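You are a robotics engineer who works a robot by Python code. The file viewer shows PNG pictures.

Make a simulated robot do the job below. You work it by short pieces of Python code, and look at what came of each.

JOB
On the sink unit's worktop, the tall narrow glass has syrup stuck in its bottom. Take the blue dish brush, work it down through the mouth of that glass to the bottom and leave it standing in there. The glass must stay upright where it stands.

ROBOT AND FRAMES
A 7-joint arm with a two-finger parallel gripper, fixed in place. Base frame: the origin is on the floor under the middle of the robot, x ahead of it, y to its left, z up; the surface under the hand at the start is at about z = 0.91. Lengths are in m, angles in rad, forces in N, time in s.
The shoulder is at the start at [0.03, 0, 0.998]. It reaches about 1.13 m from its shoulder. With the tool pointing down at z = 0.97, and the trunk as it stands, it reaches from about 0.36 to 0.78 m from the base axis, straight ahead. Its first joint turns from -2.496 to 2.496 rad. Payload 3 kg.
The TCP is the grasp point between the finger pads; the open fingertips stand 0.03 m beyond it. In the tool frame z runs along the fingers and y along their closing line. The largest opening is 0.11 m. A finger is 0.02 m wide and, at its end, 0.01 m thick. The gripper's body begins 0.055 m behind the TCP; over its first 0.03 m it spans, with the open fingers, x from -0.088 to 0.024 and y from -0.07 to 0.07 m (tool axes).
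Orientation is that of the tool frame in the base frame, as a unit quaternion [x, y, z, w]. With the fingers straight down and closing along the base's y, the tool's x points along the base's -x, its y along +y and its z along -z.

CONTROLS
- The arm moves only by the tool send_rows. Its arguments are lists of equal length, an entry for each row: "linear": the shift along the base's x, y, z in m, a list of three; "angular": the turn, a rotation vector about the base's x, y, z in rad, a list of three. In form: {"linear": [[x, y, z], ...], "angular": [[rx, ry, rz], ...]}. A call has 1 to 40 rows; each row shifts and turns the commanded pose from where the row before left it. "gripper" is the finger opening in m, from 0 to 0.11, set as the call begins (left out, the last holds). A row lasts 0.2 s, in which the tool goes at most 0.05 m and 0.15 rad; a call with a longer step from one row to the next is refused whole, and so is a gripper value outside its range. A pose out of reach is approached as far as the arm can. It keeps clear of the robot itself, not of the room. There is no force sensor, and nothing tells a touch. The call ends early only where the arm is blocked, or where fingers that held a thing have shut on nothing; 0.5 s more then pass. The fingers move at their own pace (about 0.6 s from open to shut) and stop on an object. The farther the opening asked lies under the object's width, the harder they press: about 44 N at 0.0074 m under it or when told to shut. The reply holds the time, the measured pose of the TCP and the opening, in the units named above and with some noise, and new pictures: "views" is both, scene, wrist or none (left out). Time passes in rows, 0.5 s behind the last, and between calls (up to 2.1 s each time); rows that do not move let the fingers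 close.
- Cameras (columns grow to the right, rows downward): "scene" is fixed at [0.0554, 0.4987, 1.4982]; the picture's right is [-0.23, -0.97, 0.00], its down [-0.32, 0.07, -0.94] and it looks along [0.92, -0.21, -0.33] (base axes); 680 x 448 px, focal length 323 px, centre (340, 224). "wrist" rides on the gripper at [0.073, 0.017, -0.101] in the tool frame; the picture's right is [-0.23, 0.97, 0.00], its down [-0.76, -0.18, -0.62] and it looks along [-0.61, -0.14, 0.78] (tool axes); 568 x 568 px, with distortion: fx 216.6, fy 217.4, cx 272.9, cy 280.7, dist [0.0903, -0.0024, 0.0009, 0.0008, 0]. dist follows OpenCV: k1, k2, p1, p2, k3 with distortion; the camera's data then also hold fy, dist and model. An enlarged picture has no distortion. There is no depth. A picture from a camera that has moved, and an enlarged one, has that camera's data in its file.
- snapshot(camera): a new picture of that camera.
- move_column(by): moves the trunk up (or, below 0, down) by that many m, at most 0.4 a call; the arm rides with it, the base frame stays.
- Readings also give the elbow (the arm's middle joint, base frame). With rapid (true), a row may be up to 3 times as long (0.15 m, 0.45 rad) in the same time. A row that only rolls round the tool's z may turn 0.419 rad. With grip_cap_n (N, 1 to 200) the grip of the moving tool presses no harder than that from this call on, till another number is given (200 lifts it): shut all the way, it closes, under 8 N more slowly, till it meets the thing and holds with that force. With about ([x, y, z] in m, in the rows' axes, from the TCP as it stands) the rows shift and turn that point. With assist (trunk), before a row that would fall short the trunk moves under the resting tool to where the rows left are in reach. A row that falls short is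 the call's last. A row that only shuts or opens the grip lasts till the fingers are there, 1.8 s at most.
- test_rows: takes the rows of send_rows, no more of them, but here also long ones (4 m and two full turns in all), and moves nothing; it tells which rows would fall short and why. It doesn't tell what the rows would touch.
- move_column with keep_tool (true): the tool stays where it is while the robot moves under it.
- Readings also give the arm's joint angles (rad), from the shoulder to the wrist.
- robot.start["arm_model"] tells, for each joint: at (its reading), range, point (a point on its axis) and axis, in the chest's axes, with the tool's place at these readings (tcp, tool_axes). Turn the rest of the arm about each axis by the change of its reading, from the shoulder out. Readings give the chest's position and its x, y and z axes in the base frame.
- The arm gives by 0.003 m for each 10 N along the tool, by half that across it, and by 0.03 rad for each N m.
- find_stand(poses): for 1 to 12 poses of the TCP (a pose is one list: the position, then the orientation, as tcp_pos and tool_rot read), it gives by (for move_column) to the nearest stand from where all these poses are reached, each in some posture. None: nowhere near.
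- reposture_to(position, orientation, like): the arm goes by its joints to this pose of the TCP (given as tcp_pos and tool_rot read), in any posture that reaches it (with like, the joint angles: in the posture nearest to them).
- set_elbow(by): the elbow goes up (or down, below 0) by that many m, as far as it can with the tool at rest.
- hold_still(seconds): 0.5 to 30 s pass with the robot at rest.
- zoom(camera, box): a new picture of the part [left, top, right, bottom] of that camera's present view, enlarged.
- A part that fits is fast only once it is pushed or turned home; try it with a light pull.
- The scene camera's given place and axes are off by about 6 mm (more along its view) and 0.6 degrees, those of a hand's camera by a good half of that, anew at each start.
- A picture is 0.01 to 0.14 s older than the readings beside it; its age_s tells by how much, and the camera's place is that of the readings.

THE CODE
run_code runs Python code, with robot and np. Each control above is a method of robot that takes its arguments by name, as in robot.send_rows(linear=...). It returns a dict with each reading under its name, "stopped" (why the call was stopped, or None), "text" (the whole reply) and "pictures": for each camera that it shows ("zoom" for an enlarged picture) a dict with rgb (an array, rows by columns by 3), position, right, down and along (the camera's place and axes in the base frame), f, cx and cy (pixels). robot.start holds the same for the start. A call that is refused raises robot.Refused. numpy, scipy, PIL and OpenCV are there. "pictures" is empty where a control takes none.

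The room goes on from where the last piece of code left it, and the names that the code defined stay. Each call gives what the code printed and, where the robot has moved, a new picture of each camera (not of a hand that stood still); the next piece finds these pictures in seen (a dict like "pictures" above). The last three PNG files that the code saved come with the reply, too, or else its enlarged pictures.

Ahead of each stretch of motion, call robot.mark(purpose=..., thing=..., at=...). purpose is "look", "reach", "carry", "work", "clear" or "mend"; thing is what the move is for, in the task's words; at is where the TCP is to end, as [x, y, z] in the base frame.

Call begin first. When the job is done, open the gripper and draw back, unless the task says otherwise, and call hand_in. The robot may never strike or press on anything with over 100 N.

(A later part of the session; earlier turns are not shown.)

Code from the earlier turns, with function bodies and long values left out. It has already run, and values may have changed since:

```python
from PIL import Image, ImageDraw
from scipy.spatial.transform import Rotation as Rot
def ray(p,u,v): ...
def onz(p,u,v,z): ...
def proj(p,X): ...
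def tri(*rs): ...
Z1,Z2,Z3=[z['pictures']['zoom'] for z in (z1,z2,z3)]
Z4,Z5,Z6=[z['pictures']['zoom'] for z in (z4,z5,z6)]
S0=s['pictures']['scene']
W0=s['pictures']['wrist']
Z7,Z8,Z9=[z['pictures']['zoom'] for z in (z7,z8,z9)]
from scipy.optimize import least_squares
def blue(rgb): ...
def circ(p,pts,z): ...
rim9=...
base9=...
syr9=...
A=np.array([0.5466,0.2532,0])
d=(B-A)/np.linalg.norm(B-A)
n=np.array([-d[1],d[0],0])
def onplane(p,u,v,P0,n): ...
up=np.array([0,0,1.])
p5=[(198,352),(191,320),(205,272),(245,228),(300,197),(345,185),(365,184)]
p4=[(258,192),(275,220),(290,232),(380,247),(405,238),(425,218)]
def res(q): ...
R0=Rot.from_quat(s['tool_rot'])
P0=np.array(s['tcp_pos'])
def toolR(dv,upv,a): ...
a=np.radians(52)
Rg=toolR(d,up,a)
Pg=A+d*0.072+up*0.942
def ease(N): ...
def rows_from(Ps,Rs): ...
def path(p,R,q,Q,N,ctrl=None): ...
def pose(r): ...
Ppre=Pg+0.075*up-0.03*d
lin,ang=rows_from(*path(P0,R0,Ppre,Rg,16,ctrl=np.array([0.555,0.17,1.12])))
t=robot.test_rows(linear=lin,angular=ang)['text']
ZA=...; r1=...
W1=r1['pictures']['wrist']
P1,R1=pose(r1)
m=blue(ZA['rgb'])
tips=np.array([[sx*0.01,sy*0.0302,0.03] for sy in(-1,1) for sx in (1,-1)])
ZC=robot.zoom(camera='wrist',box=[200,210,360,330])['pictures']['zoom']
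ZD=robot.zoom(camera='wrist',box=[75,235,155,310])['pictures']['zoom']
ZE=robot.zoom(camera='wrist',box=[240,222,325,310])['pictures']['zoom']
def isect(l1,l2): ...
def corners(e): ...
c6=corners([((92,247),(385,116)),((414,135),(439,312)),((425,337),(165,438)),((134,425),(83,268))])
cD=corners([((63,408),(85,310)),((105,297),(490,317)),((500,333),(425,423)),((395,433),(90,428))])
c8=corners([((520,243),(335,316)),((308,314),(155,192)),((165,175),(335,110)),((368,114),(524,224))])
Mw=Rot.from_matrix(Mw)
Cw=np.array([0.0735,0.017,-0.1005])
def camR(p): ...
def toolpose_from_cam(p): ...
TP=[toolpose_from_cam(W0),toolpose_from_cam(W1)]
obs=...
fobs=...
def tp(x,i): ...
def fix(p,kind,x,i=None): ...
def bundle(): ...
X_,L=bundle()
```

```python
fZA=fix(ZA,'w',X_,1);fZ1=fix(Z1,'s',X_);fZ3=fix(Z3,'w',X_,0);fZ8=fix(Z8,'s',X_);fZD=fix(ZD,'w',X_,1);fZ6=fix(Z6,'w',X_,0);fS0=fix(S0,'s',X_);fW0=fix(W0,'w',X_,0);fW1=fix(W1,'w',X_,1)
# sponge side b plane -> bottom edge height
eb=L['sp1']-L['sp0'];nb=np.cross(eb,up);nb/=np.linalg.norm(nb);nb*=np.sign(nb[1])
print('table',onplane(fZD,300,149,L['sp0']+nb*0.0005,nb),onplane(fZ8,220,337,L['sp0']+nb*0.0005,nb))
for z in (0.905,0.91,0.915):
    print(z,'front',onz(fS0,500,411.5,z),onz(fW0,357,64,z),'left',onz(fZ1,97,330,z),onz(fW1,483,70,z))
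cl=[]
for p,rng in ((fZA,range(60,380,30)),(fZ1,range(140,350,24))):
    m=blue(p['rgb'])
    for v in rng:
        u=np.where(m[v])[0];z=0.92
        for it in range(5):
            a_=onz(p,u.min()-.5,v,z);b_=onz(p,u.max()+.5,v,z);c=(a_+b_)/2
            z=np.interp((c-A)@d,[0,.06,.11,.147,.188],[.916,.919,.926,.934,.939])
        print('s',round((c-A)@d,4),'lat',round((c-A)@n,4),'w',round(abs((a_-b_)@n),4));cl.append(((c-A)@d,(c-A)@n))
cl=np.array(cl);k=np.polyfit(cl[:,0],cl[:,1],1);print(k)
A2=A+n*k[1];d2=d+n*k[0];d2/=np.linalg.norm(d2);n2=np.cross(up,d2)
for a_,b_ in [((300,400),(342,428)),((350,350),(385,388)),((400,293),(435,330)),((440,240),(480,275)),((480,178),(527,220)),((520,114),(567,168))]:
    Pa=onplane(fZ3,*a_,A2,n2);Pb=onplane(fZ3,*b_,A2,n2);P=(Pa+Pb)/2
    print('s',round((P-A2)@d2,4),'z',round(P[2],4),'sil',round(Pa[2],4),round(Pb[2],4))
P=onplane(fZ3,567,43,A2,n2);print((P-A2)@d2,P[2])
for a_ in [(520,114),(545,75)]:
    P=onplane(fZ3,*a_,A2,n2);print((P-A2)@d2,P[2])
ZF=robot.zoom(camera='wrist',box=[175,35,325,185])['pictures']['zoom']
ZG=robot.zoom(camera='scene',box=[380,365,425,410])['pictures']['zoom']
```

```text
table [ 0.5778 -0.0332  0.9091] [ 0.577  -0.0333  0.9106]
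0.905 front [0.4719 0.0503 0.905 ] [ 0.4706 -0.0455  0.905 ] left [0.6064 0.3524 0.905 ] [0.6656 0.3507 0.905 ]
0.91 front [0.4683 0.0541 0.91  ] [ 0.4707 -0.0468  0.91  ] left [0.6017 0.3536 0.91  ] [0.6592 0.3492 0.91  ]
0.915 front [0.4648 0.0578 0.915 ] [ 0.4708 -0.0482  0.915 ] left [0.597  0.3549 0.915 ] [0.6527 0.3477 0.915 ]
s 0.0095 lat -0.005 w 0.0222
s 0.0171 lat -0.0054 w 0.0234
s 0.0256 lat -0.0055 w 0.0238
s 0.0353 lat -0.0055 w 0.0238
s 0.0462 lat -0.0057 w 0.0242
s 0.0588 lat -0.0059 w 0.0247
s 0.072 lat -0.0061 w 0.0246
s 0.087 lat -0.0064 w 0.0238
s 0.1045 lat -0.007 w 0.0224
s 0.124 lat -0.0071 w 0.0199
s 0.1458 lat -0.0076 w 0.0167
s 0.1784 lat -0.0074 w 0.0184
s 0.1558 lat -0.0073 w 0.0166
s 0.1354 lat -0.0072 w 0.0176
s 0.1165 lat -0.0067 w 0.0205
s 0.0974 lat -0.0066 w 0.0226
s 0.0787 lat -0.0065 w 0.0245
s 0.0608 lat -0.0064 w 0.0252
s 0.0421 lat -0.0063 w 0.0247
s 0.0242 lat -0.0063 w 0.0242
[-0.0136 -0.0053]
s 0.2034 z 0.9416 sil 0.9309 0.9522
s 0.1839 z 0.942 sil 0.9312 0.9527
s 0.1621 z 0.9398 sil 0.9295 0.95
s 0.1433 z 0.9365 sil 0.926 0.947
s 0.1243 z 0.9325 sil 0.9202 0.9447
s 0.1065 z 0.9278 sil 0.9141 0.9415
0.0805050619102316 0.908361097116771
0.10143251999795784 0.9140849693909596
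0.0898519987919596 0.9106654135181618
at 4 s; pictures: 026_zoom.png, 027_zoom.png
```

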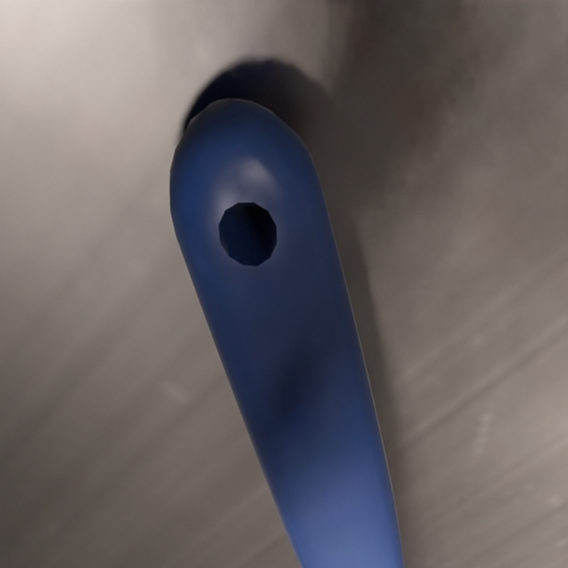

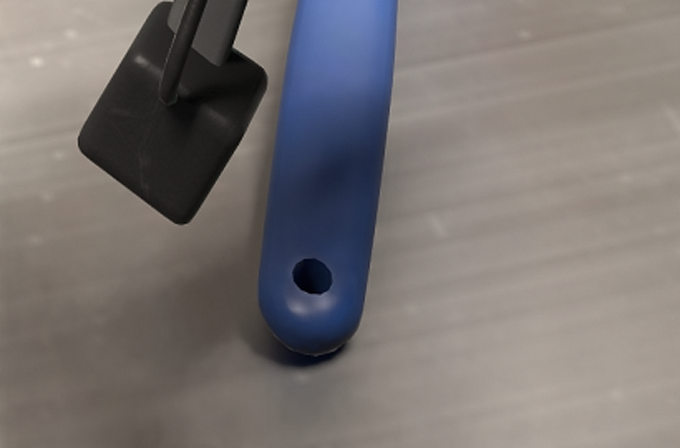

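```python
def now(r):
    P,R=pose(r)
    if 'wrist' in r['pictures']:
        p,Q=toolpose_from_cam(r['pictures']['wrist'])
        return (P+p)/2,Rot.concatenate([R,Q]).mean()
    return P,R
Pc,Rc=now(r1)
Rg=toolR(d2,up,a);Pg=A2+d2*0.067+up*0.943
lin,ang=rows_from(*path(Pc,Rc,Pg,Rg,8,ctrl=Pg+0.04*up-0.012*d2))
t=robot.test_rows(linear=lin,angular=ang)['text'];print(t)
if t.startswith('every'):
    robot.mark(purpose='reach',thing='blue dish brush',at=Pg.tolist())
    r2=robot.send_rows(linear=lin,angular=ang,views='wrist');print(r2['text'],Pg,Rg.as_quat())
    if r2['stopped'] is None and np.linalg.norm(now(r2)[0]-Pg)<0.003:
        r3=robot.send_rows(linear=[[0,0,0]],angular=[[0,0,0]],gripper=0.0,views='both');print(r3['text'])
        ZH=robot.zoom(camera='wrist',box=[220,220,360,340])['pictures']['zoom']
```

```text
every row is in reach
clock: 6.6
tcp_pos: [0.6026, 0.2154, 0.9437]
tool_rot: [0.239, 0.915, -0.083, 0.316]
opening: 0.0604
joint angles: [-0.091, 0.229, -0.611, 0.38, 0.312, 0.173, 1.349]
elbow: [0.2962, 0.2726, 1.2853]
joints allow a turn about the tool's z of: [1.571, -5.236]
trunk travel left (down, up): [-0.375, 0.115]
chest position: [0.0019, -0.001, 1.079]
chest axes: [[1.0, 0.0001, -0.0005], [-0.0001, 1.0, -0.0001], [0.0005, 0.0001, 1.0]] [0.6022 0.2153 0.943 ] [ 0.2427  0.9138 -0.0836  0.3147]
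clock: 7.7
tcp_pos: [0.6031, 0.2154, 0.9432]
tool_rot: [0.239, 0.914, -0.084, 0.315]
opening: 0.0238
joint angles: [-0.087, 0.229, -0.613, 0.38, 0.311, 0.173, 1.351]
elbow: [0.2953, 0.2716, 1.2866]
joints allow a turn about the tool's z of: [1.571, -5.236]
trunk travel left (down, up): [-0.375, 0.115]
chest position: [0.0018, -0.0011, 1.079]
chest axes: [[1.0, 0.0001, -0.0005], [-0.0001, 1.0, 0.0], [0.0005, 0.0, 1.0]]
at 8 s; pictures: scene, wrist, 031_zoom.png
```

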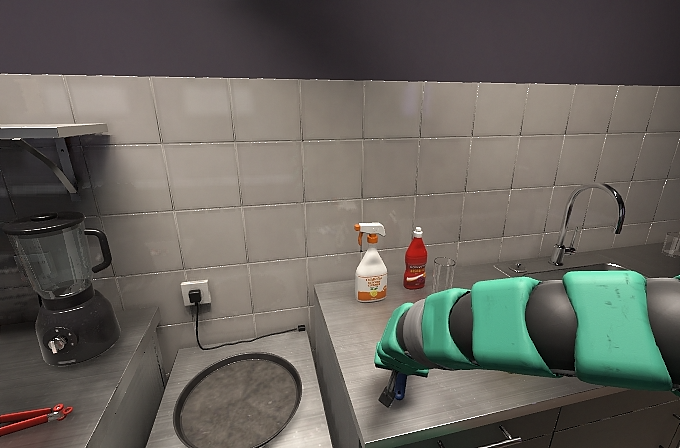

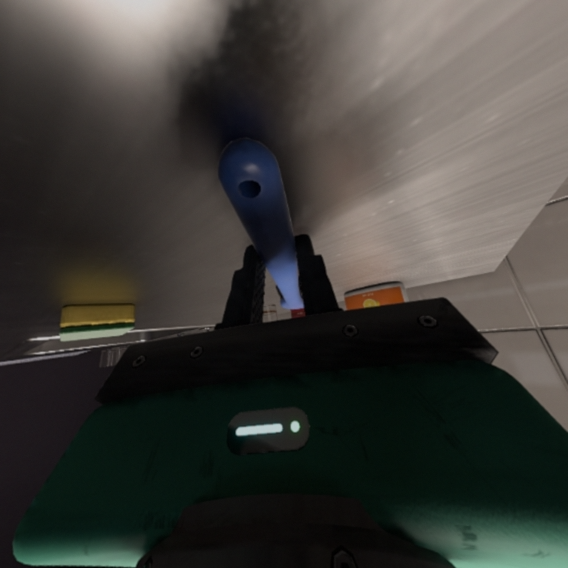

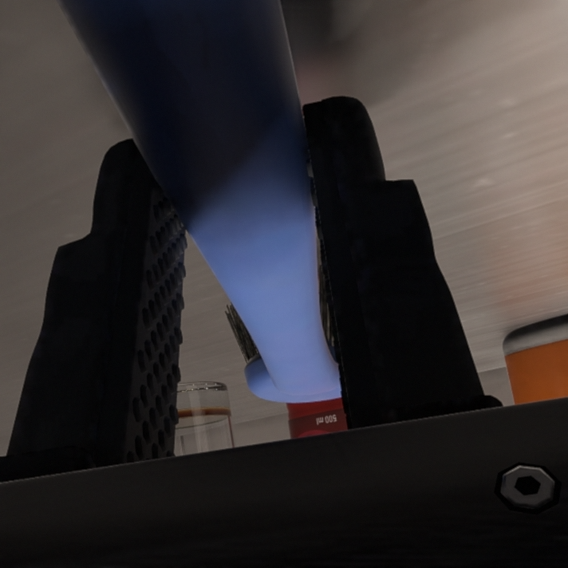

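```python
P3,R3=now(r3)
fZ5=fix(Z5,'w',X_,0);fZ4=fix(Z4,'s',X_);fZE=fix(ZE,'w',X_,1);fZ9=fix(Z9,'s',X_)
pE=[(226,203),(238,186),(250,178),(345,157),(375,159),(398,171)]
def res(q):
    C=q[:3];N=np.cos(q[3])*up+np.sin(q[3])*d2+q[5]*n2;N/=np.linalg.norm(N)
    return [np.linalg.norm(onplane(p,u,v,C,N)-C)-q[4] for p,pts in ((fZ5,p5),(fZ4,p4),(fZE,pE)) for u,v in pts]+[q[5]*0.01]
r=least_squares(res,[0.737,0.139,0.933,0.,0.02,0]);print(r.x,np.degrees(r.x[3]),np.abs(r.fun).max())
print('base',circ(fZ9,base9,0.910))
for z in (1.05,1.055,1.06): print('rim',z,circ(fZ9,rim9,z))
tl=np.radians(5.5);e=d2*np.cos(tl)+up*np.sin(tl);N=up*np.cos(tl)-d2*np.sin(tl)
Htop=L['head'];Hc=Htop-0.019*N
Hc_t=R3.inv().apply(Hc-P3);e_t=R3.inv().apply(e);N_t=R3.inv().apply(N);print(Hc_t,e_t,N_t)
fZH=fix(ZH,'w',X_)
th=np.linspace(0,2*np.pi,60)
def ring(C,u,v,r): return C+r*(np.outer(np.cos(th),u)+np.outer(np.sin(th),v))
def overlay(p,curves,name,sc=1):
    im=Image.fromarray(p['rgb']);im=im.resize((im.width*sc,im.height*sc),Image.BICUBIC);dr=ImageDraw.Draw(im)
    for c,col in curves: dr.line([tuple((x+.5)*sc-.5) for x in proj(p,c)],fill=col)
    im.save(name)
overlay(fZH,[(ring(Htop-0.007*N,e,n2,.0208),'yellow'),(ring(Htop-0.028*N,e,n2,.0265),'lime')],'ov.png')
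G=np.array([*circ(fZ9,base9,0.910)[0][:2],0])
def finalR(hz):
    h=np.array([np.cos(np.radians(hz)),np.sin(np.radians(hz)),0])
    return Rot.align_vectors([-up,-h],[e_t,N_t])[0]
def carry(hz,Nr=28,zh=1.103):
    Rf=finalR(hz);Pf=G+up*zh-Rf.apply(Hc_t)
    w=(Rf*R3.inv()).as_rotvec();T=ease(Nr);tt=np.linspace(0,1,Nr+1)
    c1=P3+0.17*up;c2=Pf+np.array([-0.10,0.08,0.035])
    Ps=[(1-t)**3*P3+3*t*(1-t)**2*c1+3*t*t*(1-t)*c2+t**3*Pf for t in T]
    u=np.clip((tt-0.08)/0.88,0,1);v=np.clip(np.minimum(u,1-u)/0.25,0,1);v=np.concatenate([[0],np.cumsum((v[1:]+v[:-1])/2)]);v/=v[-1]
    return Ps,[Rot.from_rotvec(w*x)*R3 for x in v]
for hz in (10,20,30,40,50):
    Ps,Rs=carry(hz);lin,ang=rows_from(Ps,Rs)
    print(hz,Ps[-1],np.linalg.norm(lin,axis=1).max(),np.linalg.norm(ang,axis=1).max(),robot.test_rows(linear=lin+[[0,0,-0.02]]*8,angular=ang+[[0,0,0]]*8)['text'])
Ps,Rs=carry(30)
for P,R in list(zip(Ps,Rs))[::2]:print(P,'head',P+R.apply(Hc_t),'tail',P+R.apply(Hc_t-0.22*e_t),'tz',R.apply([0,0,1]))
```

```text
[ 0.7359  0.1395  0.9343 -0.0565  0.021   0.0056] -3.2394045633041064 0.0009003696809492673
base (array([ 0.8686, -0.0375,  0.0291]), np.float64(0.00026546855564425417))
rim 1.05 (array([ 0.8834, -0.0465,  0.0316]), np.float64(0.0007634587345996119))
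rim 1.055 (array([ 0.8742, -0.0404,  0.0313]), np.float64(0.000754950751720676))
rim 1.06 (array([ 0.8649, -0.0343,  0.0309]), np.float64(0.0007464427687839358))
[-0.1089 -0.0014  0.1128] [-0.8429 -0.0066  0.538 ] [-0.538  -0.002  -0.8429]
10 [ 0.8327 -0.0442  1.2555] 0.03018487087381068 0.14513900093968318 every row is in reach
20 [ 0.8344 -0.0504  1.2555] 0.03053033641387996 0.1390618917275125 every row is in reach
30 [ 0.8372 -0.0561  1.2555] 0.030900005323552585 0.13312987732425693 every row is in reach
40 [ 0.8409 -0.0612  1.2555] 0.03128199312651531 0.12737909171804493 every row is in reach
50 [ 0.8455 -0.0657  1.2555] 0.031664459899322824 0.12184950270663081 every row is in reach
[0.6035 0.2158 0.9433] head [0.7381 0.1384 0.9216] tail [0.548  0.247  0.9005] tz [ 0.536  -0.3042 -0.7875]
[0.6036 0.2157 0.9507] head [0.7382 0.1383 0.929 ] tail [0.5481 0.2469 0.9079] tz [ 0.536  -0.3042 -0.7875]
[0.6047 0.2141 0.9715] head [0.7376 0.1344 0.9477] tail [0.5499 0.2477 0.9297] tz [ 0.5294 -0.2938 -0.7959]
[0.6089 0.2083 1.0034] head [0.7356 0.1216 0.9717] tail [0.5568 0.2496 0.9651] tz [ 0.5089 -0.2563 -0.8218]
[0.618  0.1955 1.0435] head [0.733  0.0997 0.9969] tail [0.5719 0.2487 1.0129] tz [ 0.4805 -0.1833 -0.8576]
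[0.6335 0.1744 1.0884] head [0.7324 0.0729 1.0213] tail [0.5971 0.2394 1.0699] tz [ 0.4587 -0.0795 -0.885 ]
[0.6555 0.1452 1.134 ] head [0.7376 0.045  1.0457] tail [0.6304 0.2176 1.13  ] tz [ 0.4543  0.0316 -0.8903]
[0.6829 0.1099 1.1762] head [0.7491 0.0181 1.0677] tail [0.67   0.1846 1.1878] tz [ 0.4682  0.1406 -0.8724]
[0.7137 0.0719 1.2116] head [ 0.7659 -0.005   1.0853] tail [0.713  0.1437 1.2386] tz [ 0.4993  0.2398 -0.8326]
[0.7453 0.0349 1.2374] head [ 0.7864 -0.0216  1.0971] tail [0.7559 0.0987 1.2787] tz [ 0.5455  0.3222 -0.7737]
[0.7751 0.0023 1.253 ] head [ 0.8087 -0.0299  1.1033] tail [0.7952 0.0537 1.3064] tz [ 0.6035  0.382  -0.6999]
[ 0.8006 -0.0236  1.2594] head [ 0.8312 -0.0312  1.1058] tail [0.8275 0.013  1.3213] tz [ 0.6642  0.4135 -0.6228]
[ 0.8203 -0.0418  1.2594] head [ 0.8509 -0.0324  1.1059] tail [ 0.8504 -0.0167  1.3253] tz [ 0.7074  0.4208 -0.5679]
[ 0.8328 -0.0525  1.2569] head [ 0.8641 -0.0348  1.1043] tail [ 0.8641 -0.0332  1.3243] tz [ 0.7285  0.4201 -0.5411]
[ 0.8372 -0.0561  1.2555] head [ 0.8686 -0.0375  1.103 ] tail [ 0.8686 -0.0375  1.323 ] tz [ 0.7309  0.4199 -0.538 ]
at 8 s; pictures: scene, wrist, ov.png
```

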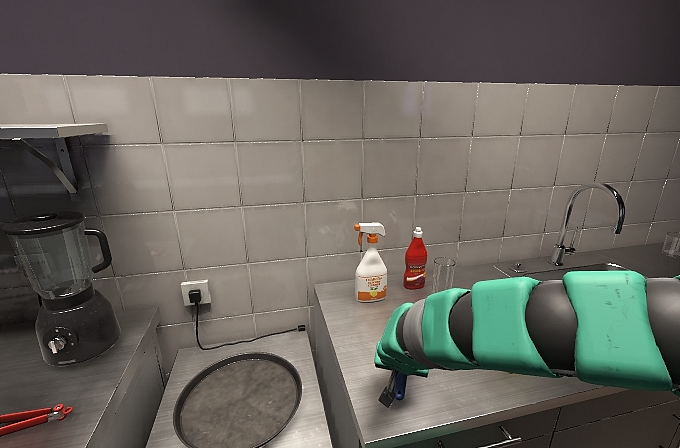

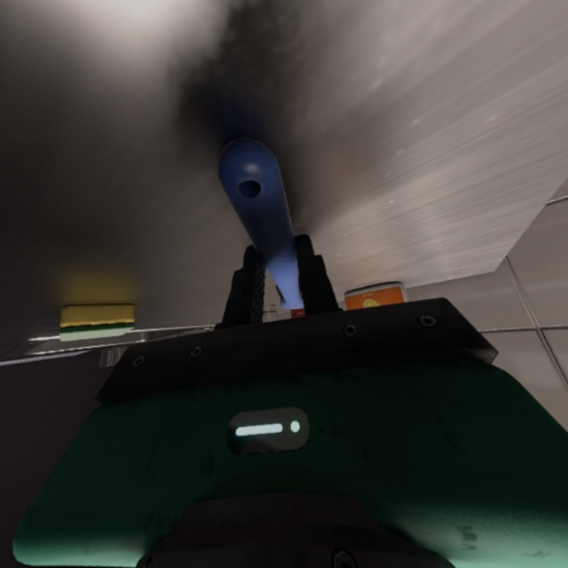

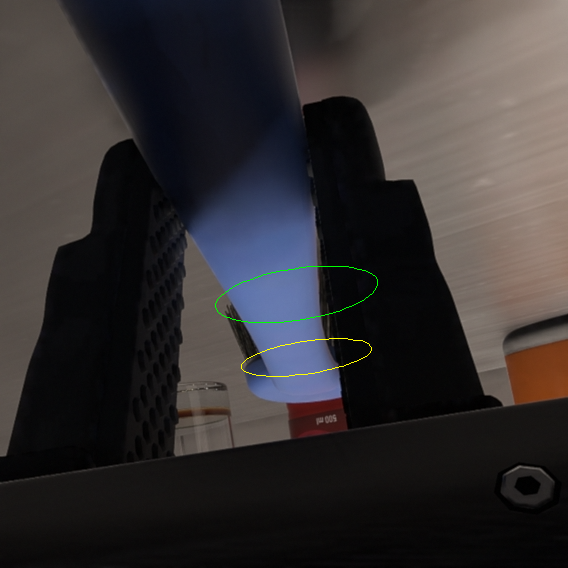

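```python
def carry(hz,Nr=30,zh=1.105):
    Rf=finalR(hz);Pf=G+up*zh-Rf.apply(Hc_t)
    w=(Rf*R3.inv()).as_rotvec();T=ease(Nr);tt=np.linspace(0,1,Nr+1)
    c1=P3+0.19*up;c2=Pf+np.array([-0.08,0.06,0.06])
    Ps=[(1-t)**3*P3+3*t*(1-t)**2*c1+3*t*t*(1-t)*c2+t**3*Pf for t in T]
    u=np.clip((tt-0.08)/0.88,0,1);v=np.clip(np.minimum(u,1-u)/0.25,0,1);v=np.concatenate([[0],np.cumsum((v[1:]+v[:-1])/2)]);v/=v[-1]
    return Ps,[Rot.from_rotvec(w*x)*R3 for x in v]
Ps,Rs=carry(36);lin,ang=rows_from(Ps,Rs)
t=robot.test_rows(linear=lin+[[0,0,-0.02]]*8,angular=ang+[[0,0,0]]*8)['text'];print(t)
if t.startswith('every'):
    robot.mark(purpose='carry',thing='blue dish brush',at=Ps[-1].tolist())
    r4=robot.send_rows(linear=lin,angular=ang,views='both');print(r4['text'],Ps[-1],Rs[-1].as_quat())
    ZI=robot.zoom(camera='wrist',box=[245,250,335,340])['pictures']['zoom']
    ZJ=robot.zoom(camera='scene',box=[390,150,520,315])['pictures']['zoom']
    ZK=robot.zoom(camera='scene',box=[420,220,475,275])['pictures']['zoom']
```

```text
every row is in reach
clock: 14.2
tcp_pos: [0.8393, -0.0595, 1.2556]
tool_rot: [0.833, 0.275, 0.457, -0.149]
opening: 0.0238
joint angles: [-0.005, 0.304, 0.209, 0.145, 0.649, 0.367, 1.946]
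elbow: [0.4446, -0.126, 1.3981]
joints allow a turn about the tool's z of: [1.047, -5.585]
trunk travel left (down, up): [-0.375, 0.115]
chest position: [0.0013, 0.0001, 1.0777]
chest axes: [[1.0, -0.0001, -0.0008], [0.0001, 1.0, 0.0], [0.0008, 0.0, 1.0]] [ 0.8393 -0.0593  1.2575] [ 0.8332  0.2733  0.4578 -0.1462]
at 14 s; pictures: scene, wrist, 041_zoom.png, 042_zoom.png, 043_zoom.png
```

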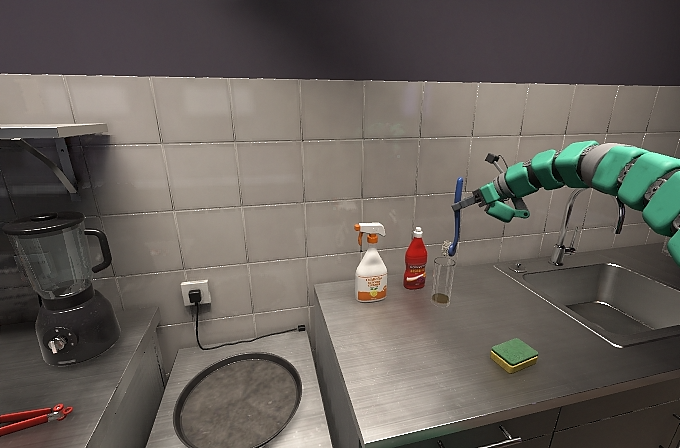

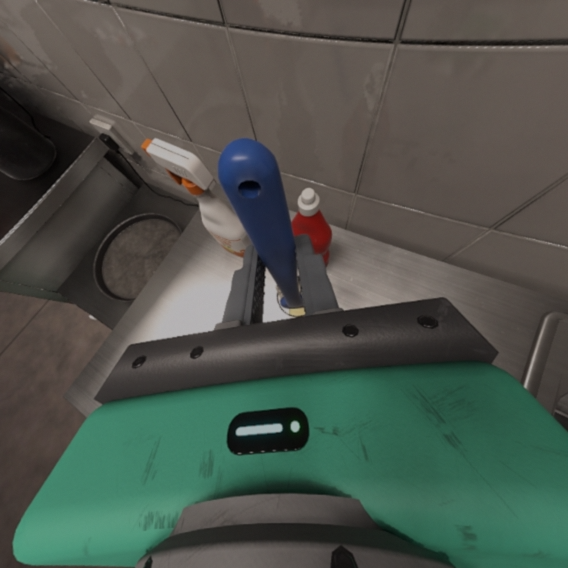

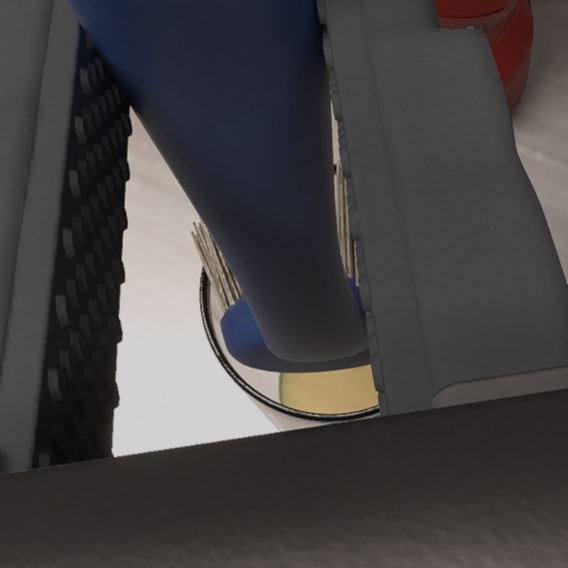

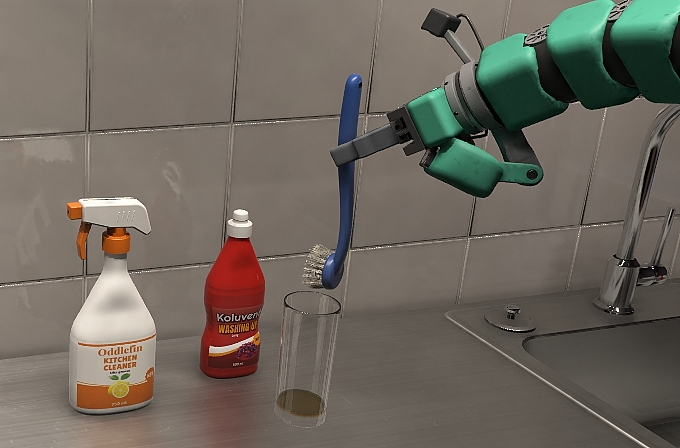

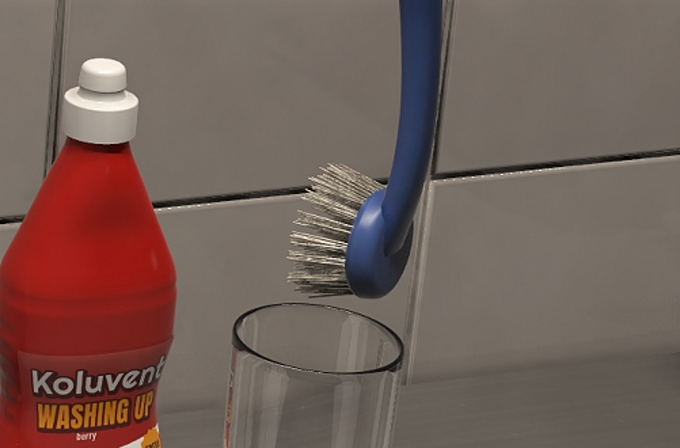

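```python
ZL=robot.zoom(camera='wrist',box=[268,272,318,322])['pictures']['zoom']
ZM=robot.zoom(camera='scene',box=[432,234,464,268])['pictures']['zoom']
ZN=robot.zoom(camera='scene',box=[435,170,500,228])['pictures']['zoom']
P4,R4=now(r4)
for p in (r4['pictures']['wrist'],ZI,ZL):
    p_,R_=toolpose_from_cam(p);print(p_,R_.as_quat())
```

```text
[ 0.8388 -0.0596  1.2553] [ 0.8329  0.2748  0.4565 -0.1494]
[ 0.8388 -0.0596  1.2553] [ 0.8329  0.2748  0.4565 -0.1494]
[ 0.8388 -0.0596  1.2553] [ 0.8329  0.2748  0.4565 -0.1494]
at 14 s; pictures: 045_zoom.png, 046_zoom.png, 047_zoom.png
```

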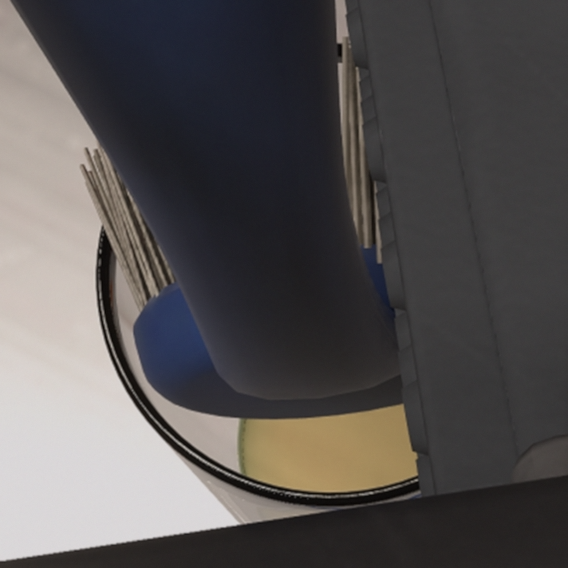

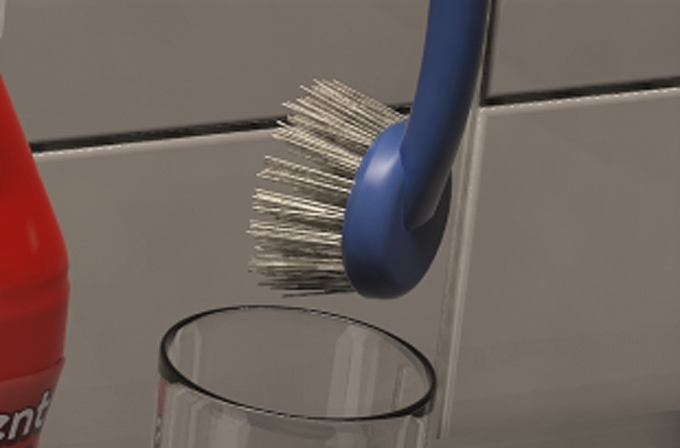

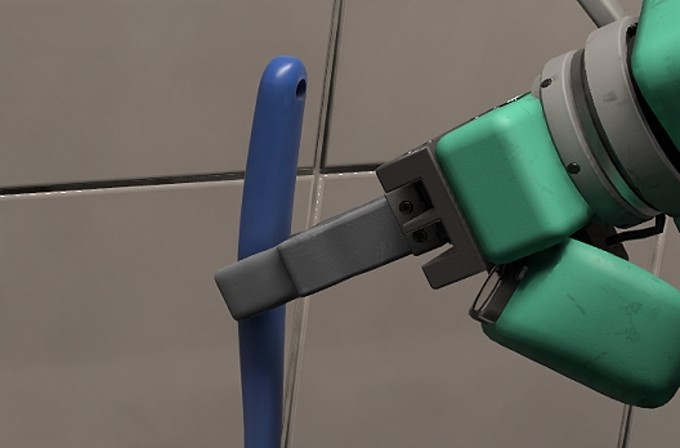

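```python
TP.append(toolpose_from_cam(ZL)) if len(TP)<3 else None
rimL=[(104,235),(103,280),(112,340),(140,402),(180,445),(240,481),(330,499),(400,488),(339,51)]
rimM=[(165,350),(180,325),(220,309),(270,306),(330,315),(380,332),(418,357),(433,383),(420,404),(380,416),(330,418),(270,411),(215,394),(180,375)]
W4=r4['pictures']['wrist']
cL=circ(fix(ZL,'w',X_),rimL,1.058);cM=circ(fix(ZM,'s',X_),rimM,1.058);print(cL,cM)
uL=proj(fix(ZL,'w',X_),[*cL[0][:2],1.058])[0];uM=proj(fix(ZM,'s',X_),[*cM[0][:2],1.058])[0]
obs=[o for o in obs if o[0] not in('rim','cap','hole2')]
obs+=[('rim',ZL,'w',2,tuple(uL),.0003),('rim',ZM,'s',2,tuple(uM),.0003),('cap',W4,'w',2,(308,194),.001),('cap',ZK,'s',2,(104,65),.001),('hole2',W4,'w',2,(249,188),.0005),('hole2',ZN,'s',2,(301,89),.0007)]
fobs=[o for o in fobs if o[3]!=2]+[((1,-1,.0238+.02),ZN,'s',2,(215,277),.001),((-1,-1,.0238+.02),ZN,'s',2,(236,320),.001)]
X_,L=bundle()
fL=fix(ZL,'w',X_,2);fM=fix(ZM,'s',X_);fJ=fix(ZJ,'s',X_);fK=fix(ZK,'s',X_);fZ9=fix(Z9,'s',X_)
Gr,er=tri(ray(fL,*uL),ray(fM,*uM));print('rim',Gr,er,circ(fL,rimL,Gr[2]),circ(fM,rimM,Gr[2]))
print('base',circ(fZ9,base9,0.910));print([circ(fZ9,syr9,z)[0] for z in(.924,.926,.928)])
from scipy.spatial import ConvexHull
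def headpts(C,Nn,R=.021,T=.010,rho=.003):
    u=np.cross(Nn,[0.3,0.5,0.8]);u/=np.linalg.norm(u);v=np.cross(Nn,u)
    prof=[(R,0)]+[(R-rho+rho*np.cos(t),T-rho+rho*np.sin(t)) for t in np.linspace(0,np.pi/2,6)]
    return [ring(C+h*Nn,u,v,r) for r,h in prof]
silM=[(385,298),(410,290),(432,262),(447,220),(451,185)];botM=[(406,121),(385,130),(362,160),(347,200),(342,245),(349,280),(360,296)]
silL=[(140,365),(160,393),(200,412),(250,418),(320,417),(400,405)];botL=[(134,330),(142,310),(158,294),(175,284),(365,248),(376,248)]
N4=R4.apply(N_t);e4=R4.apply(e_t);y4=np.cross(N4,e4)
def hd(q):
    Nn=N4+q[3]*e4+q[4]*y4;return q[:3],Nn/np.linalg.norm(Nn)
def res(q):
    rs=headpts(*hd(q),*q[5:8]);out=[]
    for p,pts,sc in((fM,silM+botM,1/4.),(fL,silL+botL,1/7.)):
        eq=ConvexHull(proj(p,np.concatenate(rs))).equations
        out+=list((np.array(pts)@eq[:,:2].T+eq[:,2]).max(1)*sc)
    return out+[(q[5]-.021)*500,(q[7]-.003)*100]
C0=P4+R4.apply(Hc_t)+0.012*N4
r=least_squares(res,[*C0,0,0,.021,.01,.003],x_scale=[1e-3]*3+[.05]*2+[1e-3]*3,diff_step=None);print(C0,r.x,np.round(r.fun,1))
Cb,Nh=hd(r.x);hq=r.x.copy();print('N',Nh,N4)
u_=np.cross(Nh,up);u_/=np.linalg.norm(u_);v_=np.cross(Nh,u_)
cur=[(c,'yellow') for c in headpts(Cb,Nh,*hq[5:8])[::6]]+[(ring(Cb-0.02*Nh,u_,v_,.0265),'lime'),(ring(Gr,np.eye(3)[0],np.eye(3)[1],.03),'red'),(ring(np.array([*Gr[:2],Cb[2]]),np.eye(3)[0],np.eye(3)[1],.0295),'cyan')]
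overlay(fL,cur,'oL.png');overlay(fM,cur,'oM.png')
```

```text
(array([ 0.8701, -0.0357,  0.0307]), np.float64(0.0002605780840252668)) (array([ 0.8687, -0.037 ,  0.0305]), np.float64(0.0009509498410649499))
cost 13.239548166866639
[[-0.0066 -0.001   0.0012]
 [-0.0004 -0.0038 -0.0053]
 [ 0.006  -0.0028 -0.005 ]
 [ 0.0027  0.0024 -0.0012]
 [-0.0004  0.0003 -0.0001]
 [ 0.0005  0.0003  0.0002]
 [ 0.0005  0.0004 -0.0015]
 [-0.0001 -0.0001 -0.0001]
 [ 0.0006 -0.0003 -0.0002]
 [-0.0002 -0.0002 -0.0002]
 [-0.0006  0.0002  0.0003]]
T0 [ 0.0214 -0.047  -0.0615] [0.003  0.0036 0.0022]
T1 [ 0.0233 -0.0248 -0.0631] [0.0019 0.0017 0.0015]
T2 [ 0.0216  0.0251 -0.062 ] [0.001  0.0006 0.0011]
T3 [ 0.0229  0.0455 -0.0629] [0.0009 0.0007 0.001 ]
T4 [ 0.0241  0.0064 -0.0863] [0.0014 0.0007 0.0011]
cap [0.9857 0.0011 1.1328] [0.0019 0.0011 0.0017]
head [0.7366 0.1398 0.9412] [0.0017 0.0012 0.0015]
hole [0.5532 0.2429 0.92  ] [0.0037 0.0028 0.0057]
hole2 [ 0.8499 -0.0513  1.3157] [0.001  0.0009 0.0011]
rim [ 0.8693 -0.0367  1.0588] [0.0011 0.0008 0.0012]
sp0 [ 0.5489 -0.0383  0.9404] [0.001  0.0011 0.0012]
sp1 [ 0.6121 -0.0276  0.9401] [0.0011 0.0011 0.0013]
sp2 [ 0.6291 -0.1194  0.9398] [0.0011 0.0011 0.0014]
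sp3 [ 0.5652 -0.1298  0.94  ] [0.0011 0.0011 0.0014]
syr [ 0.8725 -0.0391  0.9254] [0.0034 0.0025 0.0022]
tc [1.0725 0.3487 0.9129] [0.0157 0.0032 0.0069]
[0.7 0.4 0.3 0.5 0.7 0.7 0.3 0.4 0.6 0.7 0.4 0.6 0.  0.  0.2 0.3 0.4 0.1
 0.1 0.4 0.4 0.  0.  0.2 0.2 0.5 0.7 0.4 0.5 0.3 0.4 0.1 0.1 0.4 0.4 0.2
 0.2 0.3 0.6 0.5 0.3 0.5 1.9 0.4 0.7 0.5 0.8 0.4 1.2 0.3]
rim [ 0.8693 -0.0367  1.0588] [np.float64(4.483689440306381e-05), np.float64(4.483689440311551e-05)] (array([ 0.8693, -0.0366,  0.0306]), np.float64(0.00025485375812573513)) (array([ 0.8692, -0.0367,  0.0306]), np.float64(0.0009546994969588107))
base (array([ 0.8701, -0.0377,  0.0291]), np.float64(0.00026986107069479695))
[array([ 0.8748, -0.0406,  0.0282]), array([ 0.872 , -0.0387,  0.0281]), array([ 0.8691, -0.0369,  0.028 ])]
[ 0.8581 -0.0442  1.103 ] [ 0.8565 -0.0462  1.103  -0.0451 -0.0439  0.0208  0.0087  0.0048] [-0.4 -0.1  0.1  0.2  0.1  0.1 -0.6 -0.   0.3  0.1 -0.3  0.4  0.1 -0.
  0.  -0.1 -0.1 -0.1  0.3 -0.3 -0.1  0.1  0.2  0.2 -0.1  0.2]
N [-0.8298 -0.5562  0.0456] [-0.8056 -0.5925  0.0005]
at 14 s; pictures: oL.png, oM.png
```

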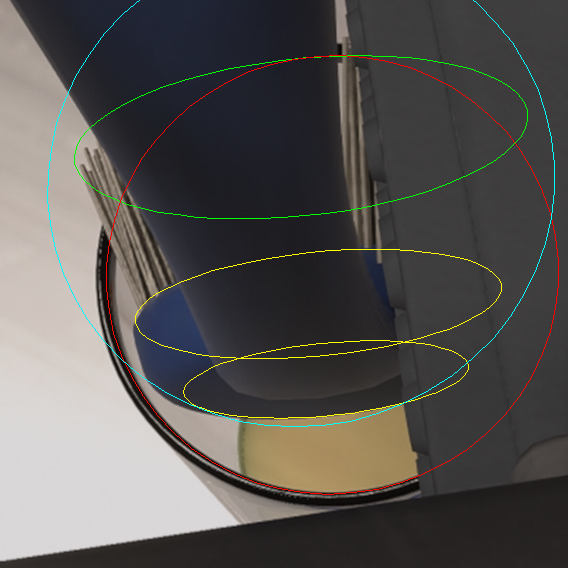

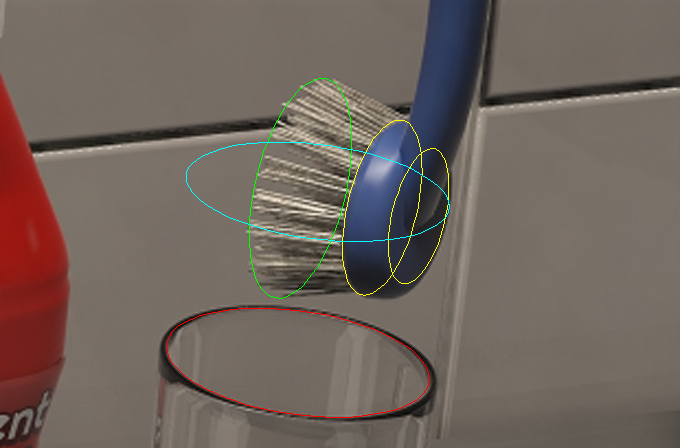

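```python
hh=-N4.copy();hh[2]=0;hh/=np.linalg.norm(hh);yy=np.cross(up,hh)
fN=fix(ZN,'s',X_)
prof=[]
for p,rng in ((fK,range(210,0,-20)),(fJ,range(205,168,-10)),(fN,[440,400,350,230,180,130,100])):
    m=blue(p['rgb'])
    for v in rng:
        u=np.where(m[v])[0]
        lo,hi=u.min()-.5,u.max()+.5
        if p is fK and v>185: lo={210:383,190:387}[v]
        a_=onplane(p,lo,v,Cb,yy);b_=onplane(p,hi,v,Cb,yy);c=(a_+b_)/2
        rr=ray(p,(lo+hi)/2,v)[1];ph=np.arctan2(abs(rr@hh),abs(rr@yy))
        w=np.interp(c[2]-Cb[2],[.0,.04,.065,.085,.105,.125,.145,.165,.22],[.021,.0184,.0166,.0176,.0205,.0228,.0245,.025,.023])/2
        sil=abs((a_-b_)@hh)/2;tk=np.sqrt(max(sil**2-(w*np.tan(ph))**2,1e-6))
        prof.append((c[2],(c-Cb)@hh,w,tk));print(np.round([c[2]-Cb[2],(c-Cb)@hh,w,tk],4))
prof=np.array(prof)
hp=np.concatenate([ring(np.array([*Cb[:2],z])+o*hh,yy*w,hh*tk,1) for z,o,w,tk in prof])
body=np.concatenate(headpts(Cb,Nh,*hq[5:8]));br=ring(Cb-0.02*Nh,u_,v_,.0265)
from scipy.optimize import minimize
for deg in (0,3,6,8,10,12,15):
    Q=Rot.from_rotvec(yy*np.radians(deg))
    parts=[Q.apply(x-Cb) for x in (hp,body,br)];zmin=min(x[:,2].min() for x in parts)
    def cl(c):
        out=[]
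        for x in parts:
            z=x[:,2]-zmin+0.922;k=z<1.062
            out.append((np.interp(z[k],[.922,1.059],[.0277,.0298])-np.linalg.norm(x[k,:2]-c,axis=1)).min())
        return np.array(out)
    r=minimize(lambda c:-cl(c).min(),hh[:2]*0.011,method='Nelder-Mead',options=dict(xatol=1e-6,fatol=1e-7))
    print(deg,round(r.x@hh[:2],4),round(r.x@yy[:2],4),cl(r.x),round(zmin,4))
print(Rot.from_rotvec(yy*0.1).apply(up)@hh)
```

```text
[ 0.0152 -0.0073  0.01    0.0022]
[ 0.0236 -0.0086  0.0097  0.0035]
[ 0.032  -0.01    0.0095  0.0044]
[ 0.0402 -0.0109  0.0092  0.0049]
[ 0.0481 -0.0111  0.0089  0.0049]
[ 0.056  -0.0111  0.0086  0.0052]
[ 0.0637 -0.0107  0.0083  0.0054]
[ 0.0714 -0.0102  0.0085  0.0058]
[ 0.0789 -0.0095  0.0086  0.0059]
[ 0.0865 -0.0088  0.0089  0.0061]
[ 0.094  -0.0079  0.0095  0.0064]
[ 0.0808 -0.0089  0.0087  0.0063]
[ 0.092  -0.0075  0.0093  0.0062]
[ 0.1032 -0.0062  0.0101  0.006 ]
[ 0.1143 -0.0049  0.0108  0.0071]
[ 0.0765 -0.01    0.0086  0.0059]
[ 0.0922 -0.0079  0.0093  0.0064]
[ 0.1118 -0.0056  0.0106  0.007 ]
[ 0.1582 -0.0012  0.0124  0.0082]
[ 0.1774 -0.0008  0.0123  0.0082]
[ 0.1965 -0.001   0.0119  0.008 ]
[ 0.2078 -0.0013  0.0117  0.0078]
0 0.0122 -0.0005 [0.0005 0.0006 0.0005] -0.0274
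3 0.0123 -0.0005 [0.0028 0.0005 0.0005] -0.0283
6 0.0122 -0.0005 [0.0051 0.0005 0.0005] -0.0292
8 0.0121 -0.0005 [0.0066 0.0005 0.0005] -0.0297
10 0.012 -0.0006 [0.008  0.0005 0.0005] -0.0302
12 0.0119 -0.0005 [0.009  0.0005 0.0005] -0.0307
15 0.0118 -0.0005 [0.0099 0.0005 0.0005] -0.0313
0.09983341664682818
at 14 s; pictures: none, as the robot has not moved
```

```python
Q=Rot.from_rotvec(yy*np.radians(5))
Cb_t=R4.inv().apply(Cb-P4);Nh_t=R4.inv().apply(Nh)
Gax=np.array([0.8695,-0.0369,0])
Ct=Gax-0.0120*hh+0.0005*yy+up*1.072
R5c=Q*R4;P5c=Ct-R5c.apply(Cb_t)
Cs,Rs=path(Cb,R4,Ct,R5c,8,ctrl=np.array([*Ct[:2],1.098]))
Ps=[c-R.apply(Cb_t) for c,R in zip(Cs,Rs)]
lin,ang=rows_from(Ps,Rs)
t=robot.test_rows(linear=lin+[[0,0,-0.01]]*14,angular=ang+[[0,0,0]]*14)['text'];print(t)
if t.startswith('every'):
    robot.mark(purpose='work',thing='blue dish brush into the tall narrow glass',at=(P5c-0.122*up).tolist())
    r5=robot.send_rows(linear=lin,angular=ang,views='wrist');print(r5['text'],P5c,R5c.as_quat())
    ZL2=robot.zoom(camera='wrist',box=[268,272,318,322])['pictures']['zoom']
    ZM2=robot.zoom(camera='scene',box=[430,240,462,274])['pictures']['zoom']
    P5,R5=now(r5);print(P5+R5.apply(Cb_t),Ct)
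```

```text
every row is in reach
clock: 16.1
tcp_pos: [0.8525, -0.0495, 1.2265]
tool_rot: [0.852, 0.279, 0.422, -0.135]
opening: 0.0238
joint angles: [0.012, 0.33, 0.171, 0.122, 0.604, 0.375, 2.032]
elbow: [0.4658, -0.1109, 1.3883]
joints allow a turn about the tool's z of: [0.873, -5.585]
trunk travel left (down, up): [-0.375, 0.115]
chest position: [0.0014, 0.0001, 1.0777]
chest axes: [[1.0, -0.0001, -0.0008], [0.0001, 1.0, 0.0], [0.0008, 0.0, 1.0]] [ 0.8529 -0.0491  1.2258] [ 0.852   0.2812  0.4199 -0.1372]
[ 0.8594 -0.0436  1.0729] [ 0.8595 -0.0436  1.072 ]
at 16 s; pictures: scene, wrist, 050_zoom.png, 051_zoom.png
```

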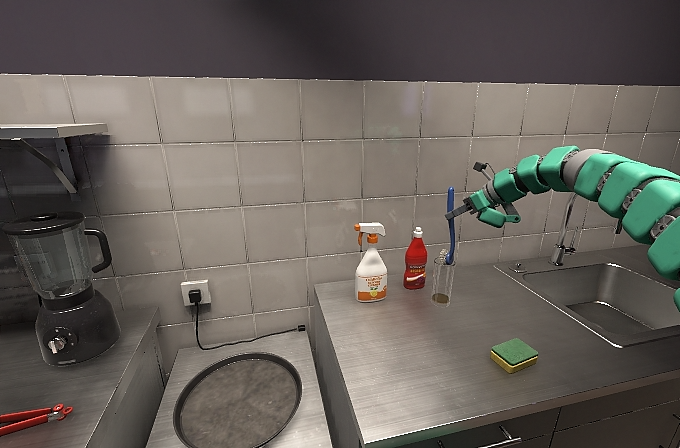

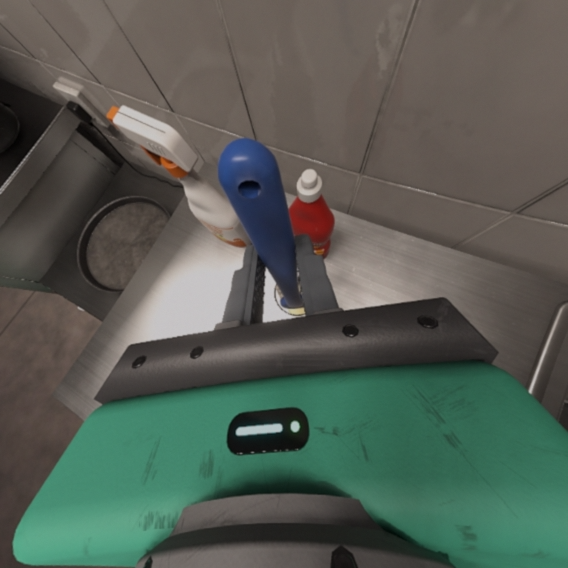

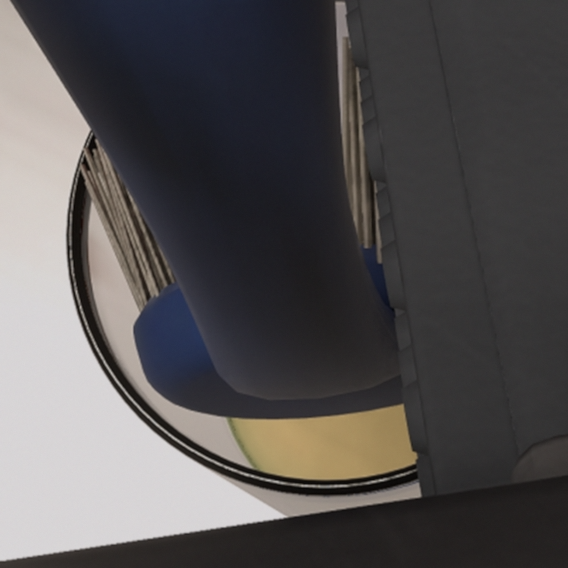

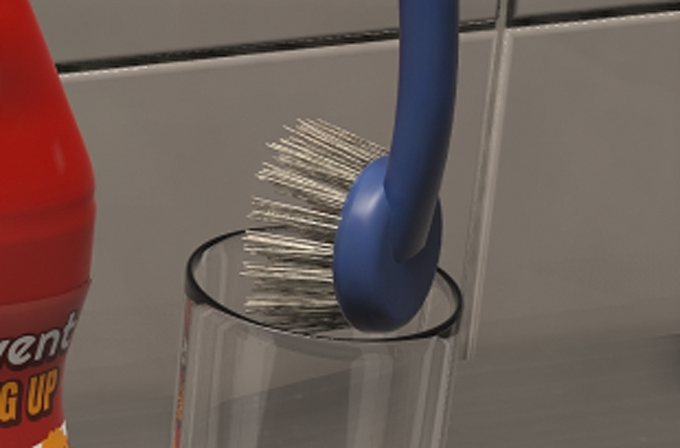

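```python
fL2=fix(ZL2,'w',X_);fM2=fix(ZM2,'s',X_)
rimL2=[(90,143),(77,195),(73,255),(84,320),(115,382),(160,432),(220,469),(310,488),(400,477)]
# head in the wrist camera's frame is unchanged
def cam2cam(X,pa,pb): return pb['position']+camR(pb).apply(camR(pa).inv().apply(X-pa['position']))
Cw5=cam2cam(Cb,fL,fL2);c=circ(fL2,rimL2,1.0588);off=Cw5-np.array([*c[0][:2],0]);print(c,Cw5,'h',off@hh,'y',off@yy)
Nh5=R5.apply(Nh_t)
def fit_scene(p,pts,C,Nn):
    r_=ray(p,*pts[0])[1];side=np.cross(r_,up);side/=np.linalg.norm(side)
    def f(q):
        eq=ConvexHull(proj(p,np.concatenate(headpts(C+q[0]*side+q[1]*up,Nn,*hq[5:8])))).equations
        return (np.array(pts)@eq[:,:2].T+eq[:,2]).max(1)
    r=least_squares(f,[0,0],x_scale=1e-3);return C+r.x[0]*side+r.x[1]*up,r.x
print(fit_scene(fM2,[(385,156),(362,170),(342,210),(333,260),(340,303),(358,328),(385,332),(412,319),(432,288),(442,240)],Cw5,Nh5),Ct)
```

```text
(array([ 0.869 , -0.037 ,  0.0305]), np.float64(0.00023693984280516792)) [ 0.8595 -0.0427  1.0733] h -0.011031715254445807 y 0.000957926933903365
(array([ 0.8595, -0.0427,  1.0731]), array([-0.    , -0.0001])) [ 0.8595 -0.0436  1.072 ]
at 16 s; pictures: none, as the robot has not moved
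```

```python
lin,ang=rows_from(*path(P5,R5,P5+np.array([0,-0.0008,-0.06]),R5,12,ctrl=P5+np.array([0,-0.0008,-0.025])))
robot.mark(purpose='work',thing='blue dish brush into the tall narrow glass',at=(P5-0.122*up).tolist())
r6=robot.send_rows(linear=lin,angular=ang,views='wrist');print(r6['text'])
ZL3=robot.zoom(camera='wrist',box=[268,272,318,322])['pictures']['zoom']
Z9b=robot.zoom(camera='scene',box=[418,252,468,308])['pictures']['zoom']
P6,R6=now(r6);print(P6+R6.apply(Cb_t))
ex,ey=np.eye(3)[:2]
def show(p,P,R,name):
    C=P+R.apply(Cb_t);Nn=R.apply(Nh_t)
    overlay(fix(p,'s',X_),[(headpts(C,Nn,*hq[5:8])[0],'yellow'),(ring(Gr,ex,ey,.0306),'red'),(ring(np.array([.8701,-.0377,.91]),ex,ey,.0291),'red')],name,2)
show(Z9b,P6,R6,'g.png');Image.fromarray(ZL3['rgb']).save('wl.png')
```

```text
clock: 18.8
tcp_pos: [0.854, -0.0494, 1.1677]
tool_rot: [0.852, 0.279, 0.422, -0.136]
opening: 0.0238
joint angles: [-0.016, 0.333, 0.201, 0.161, 0.644, 0.335, 1.895]
elbow: [0.4716, -0.1172, 1.3617]
joints allow a turn about the tool's z of: [1.047, -5.585]
trunk travel left (down, up): [-0.375, 0.115]
chest position: [0.0014, 0.0001, 1.0776]
chest axes: [[1.0, -0.0001, -0.0009], [0.0001, 1.0, 0.0], [0.0009, 0.0, 1.0]]
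[ 0.8608 -0.0441  1.0136]
at 19 s; pictures: scene, wrist, g.png, wl.png
```

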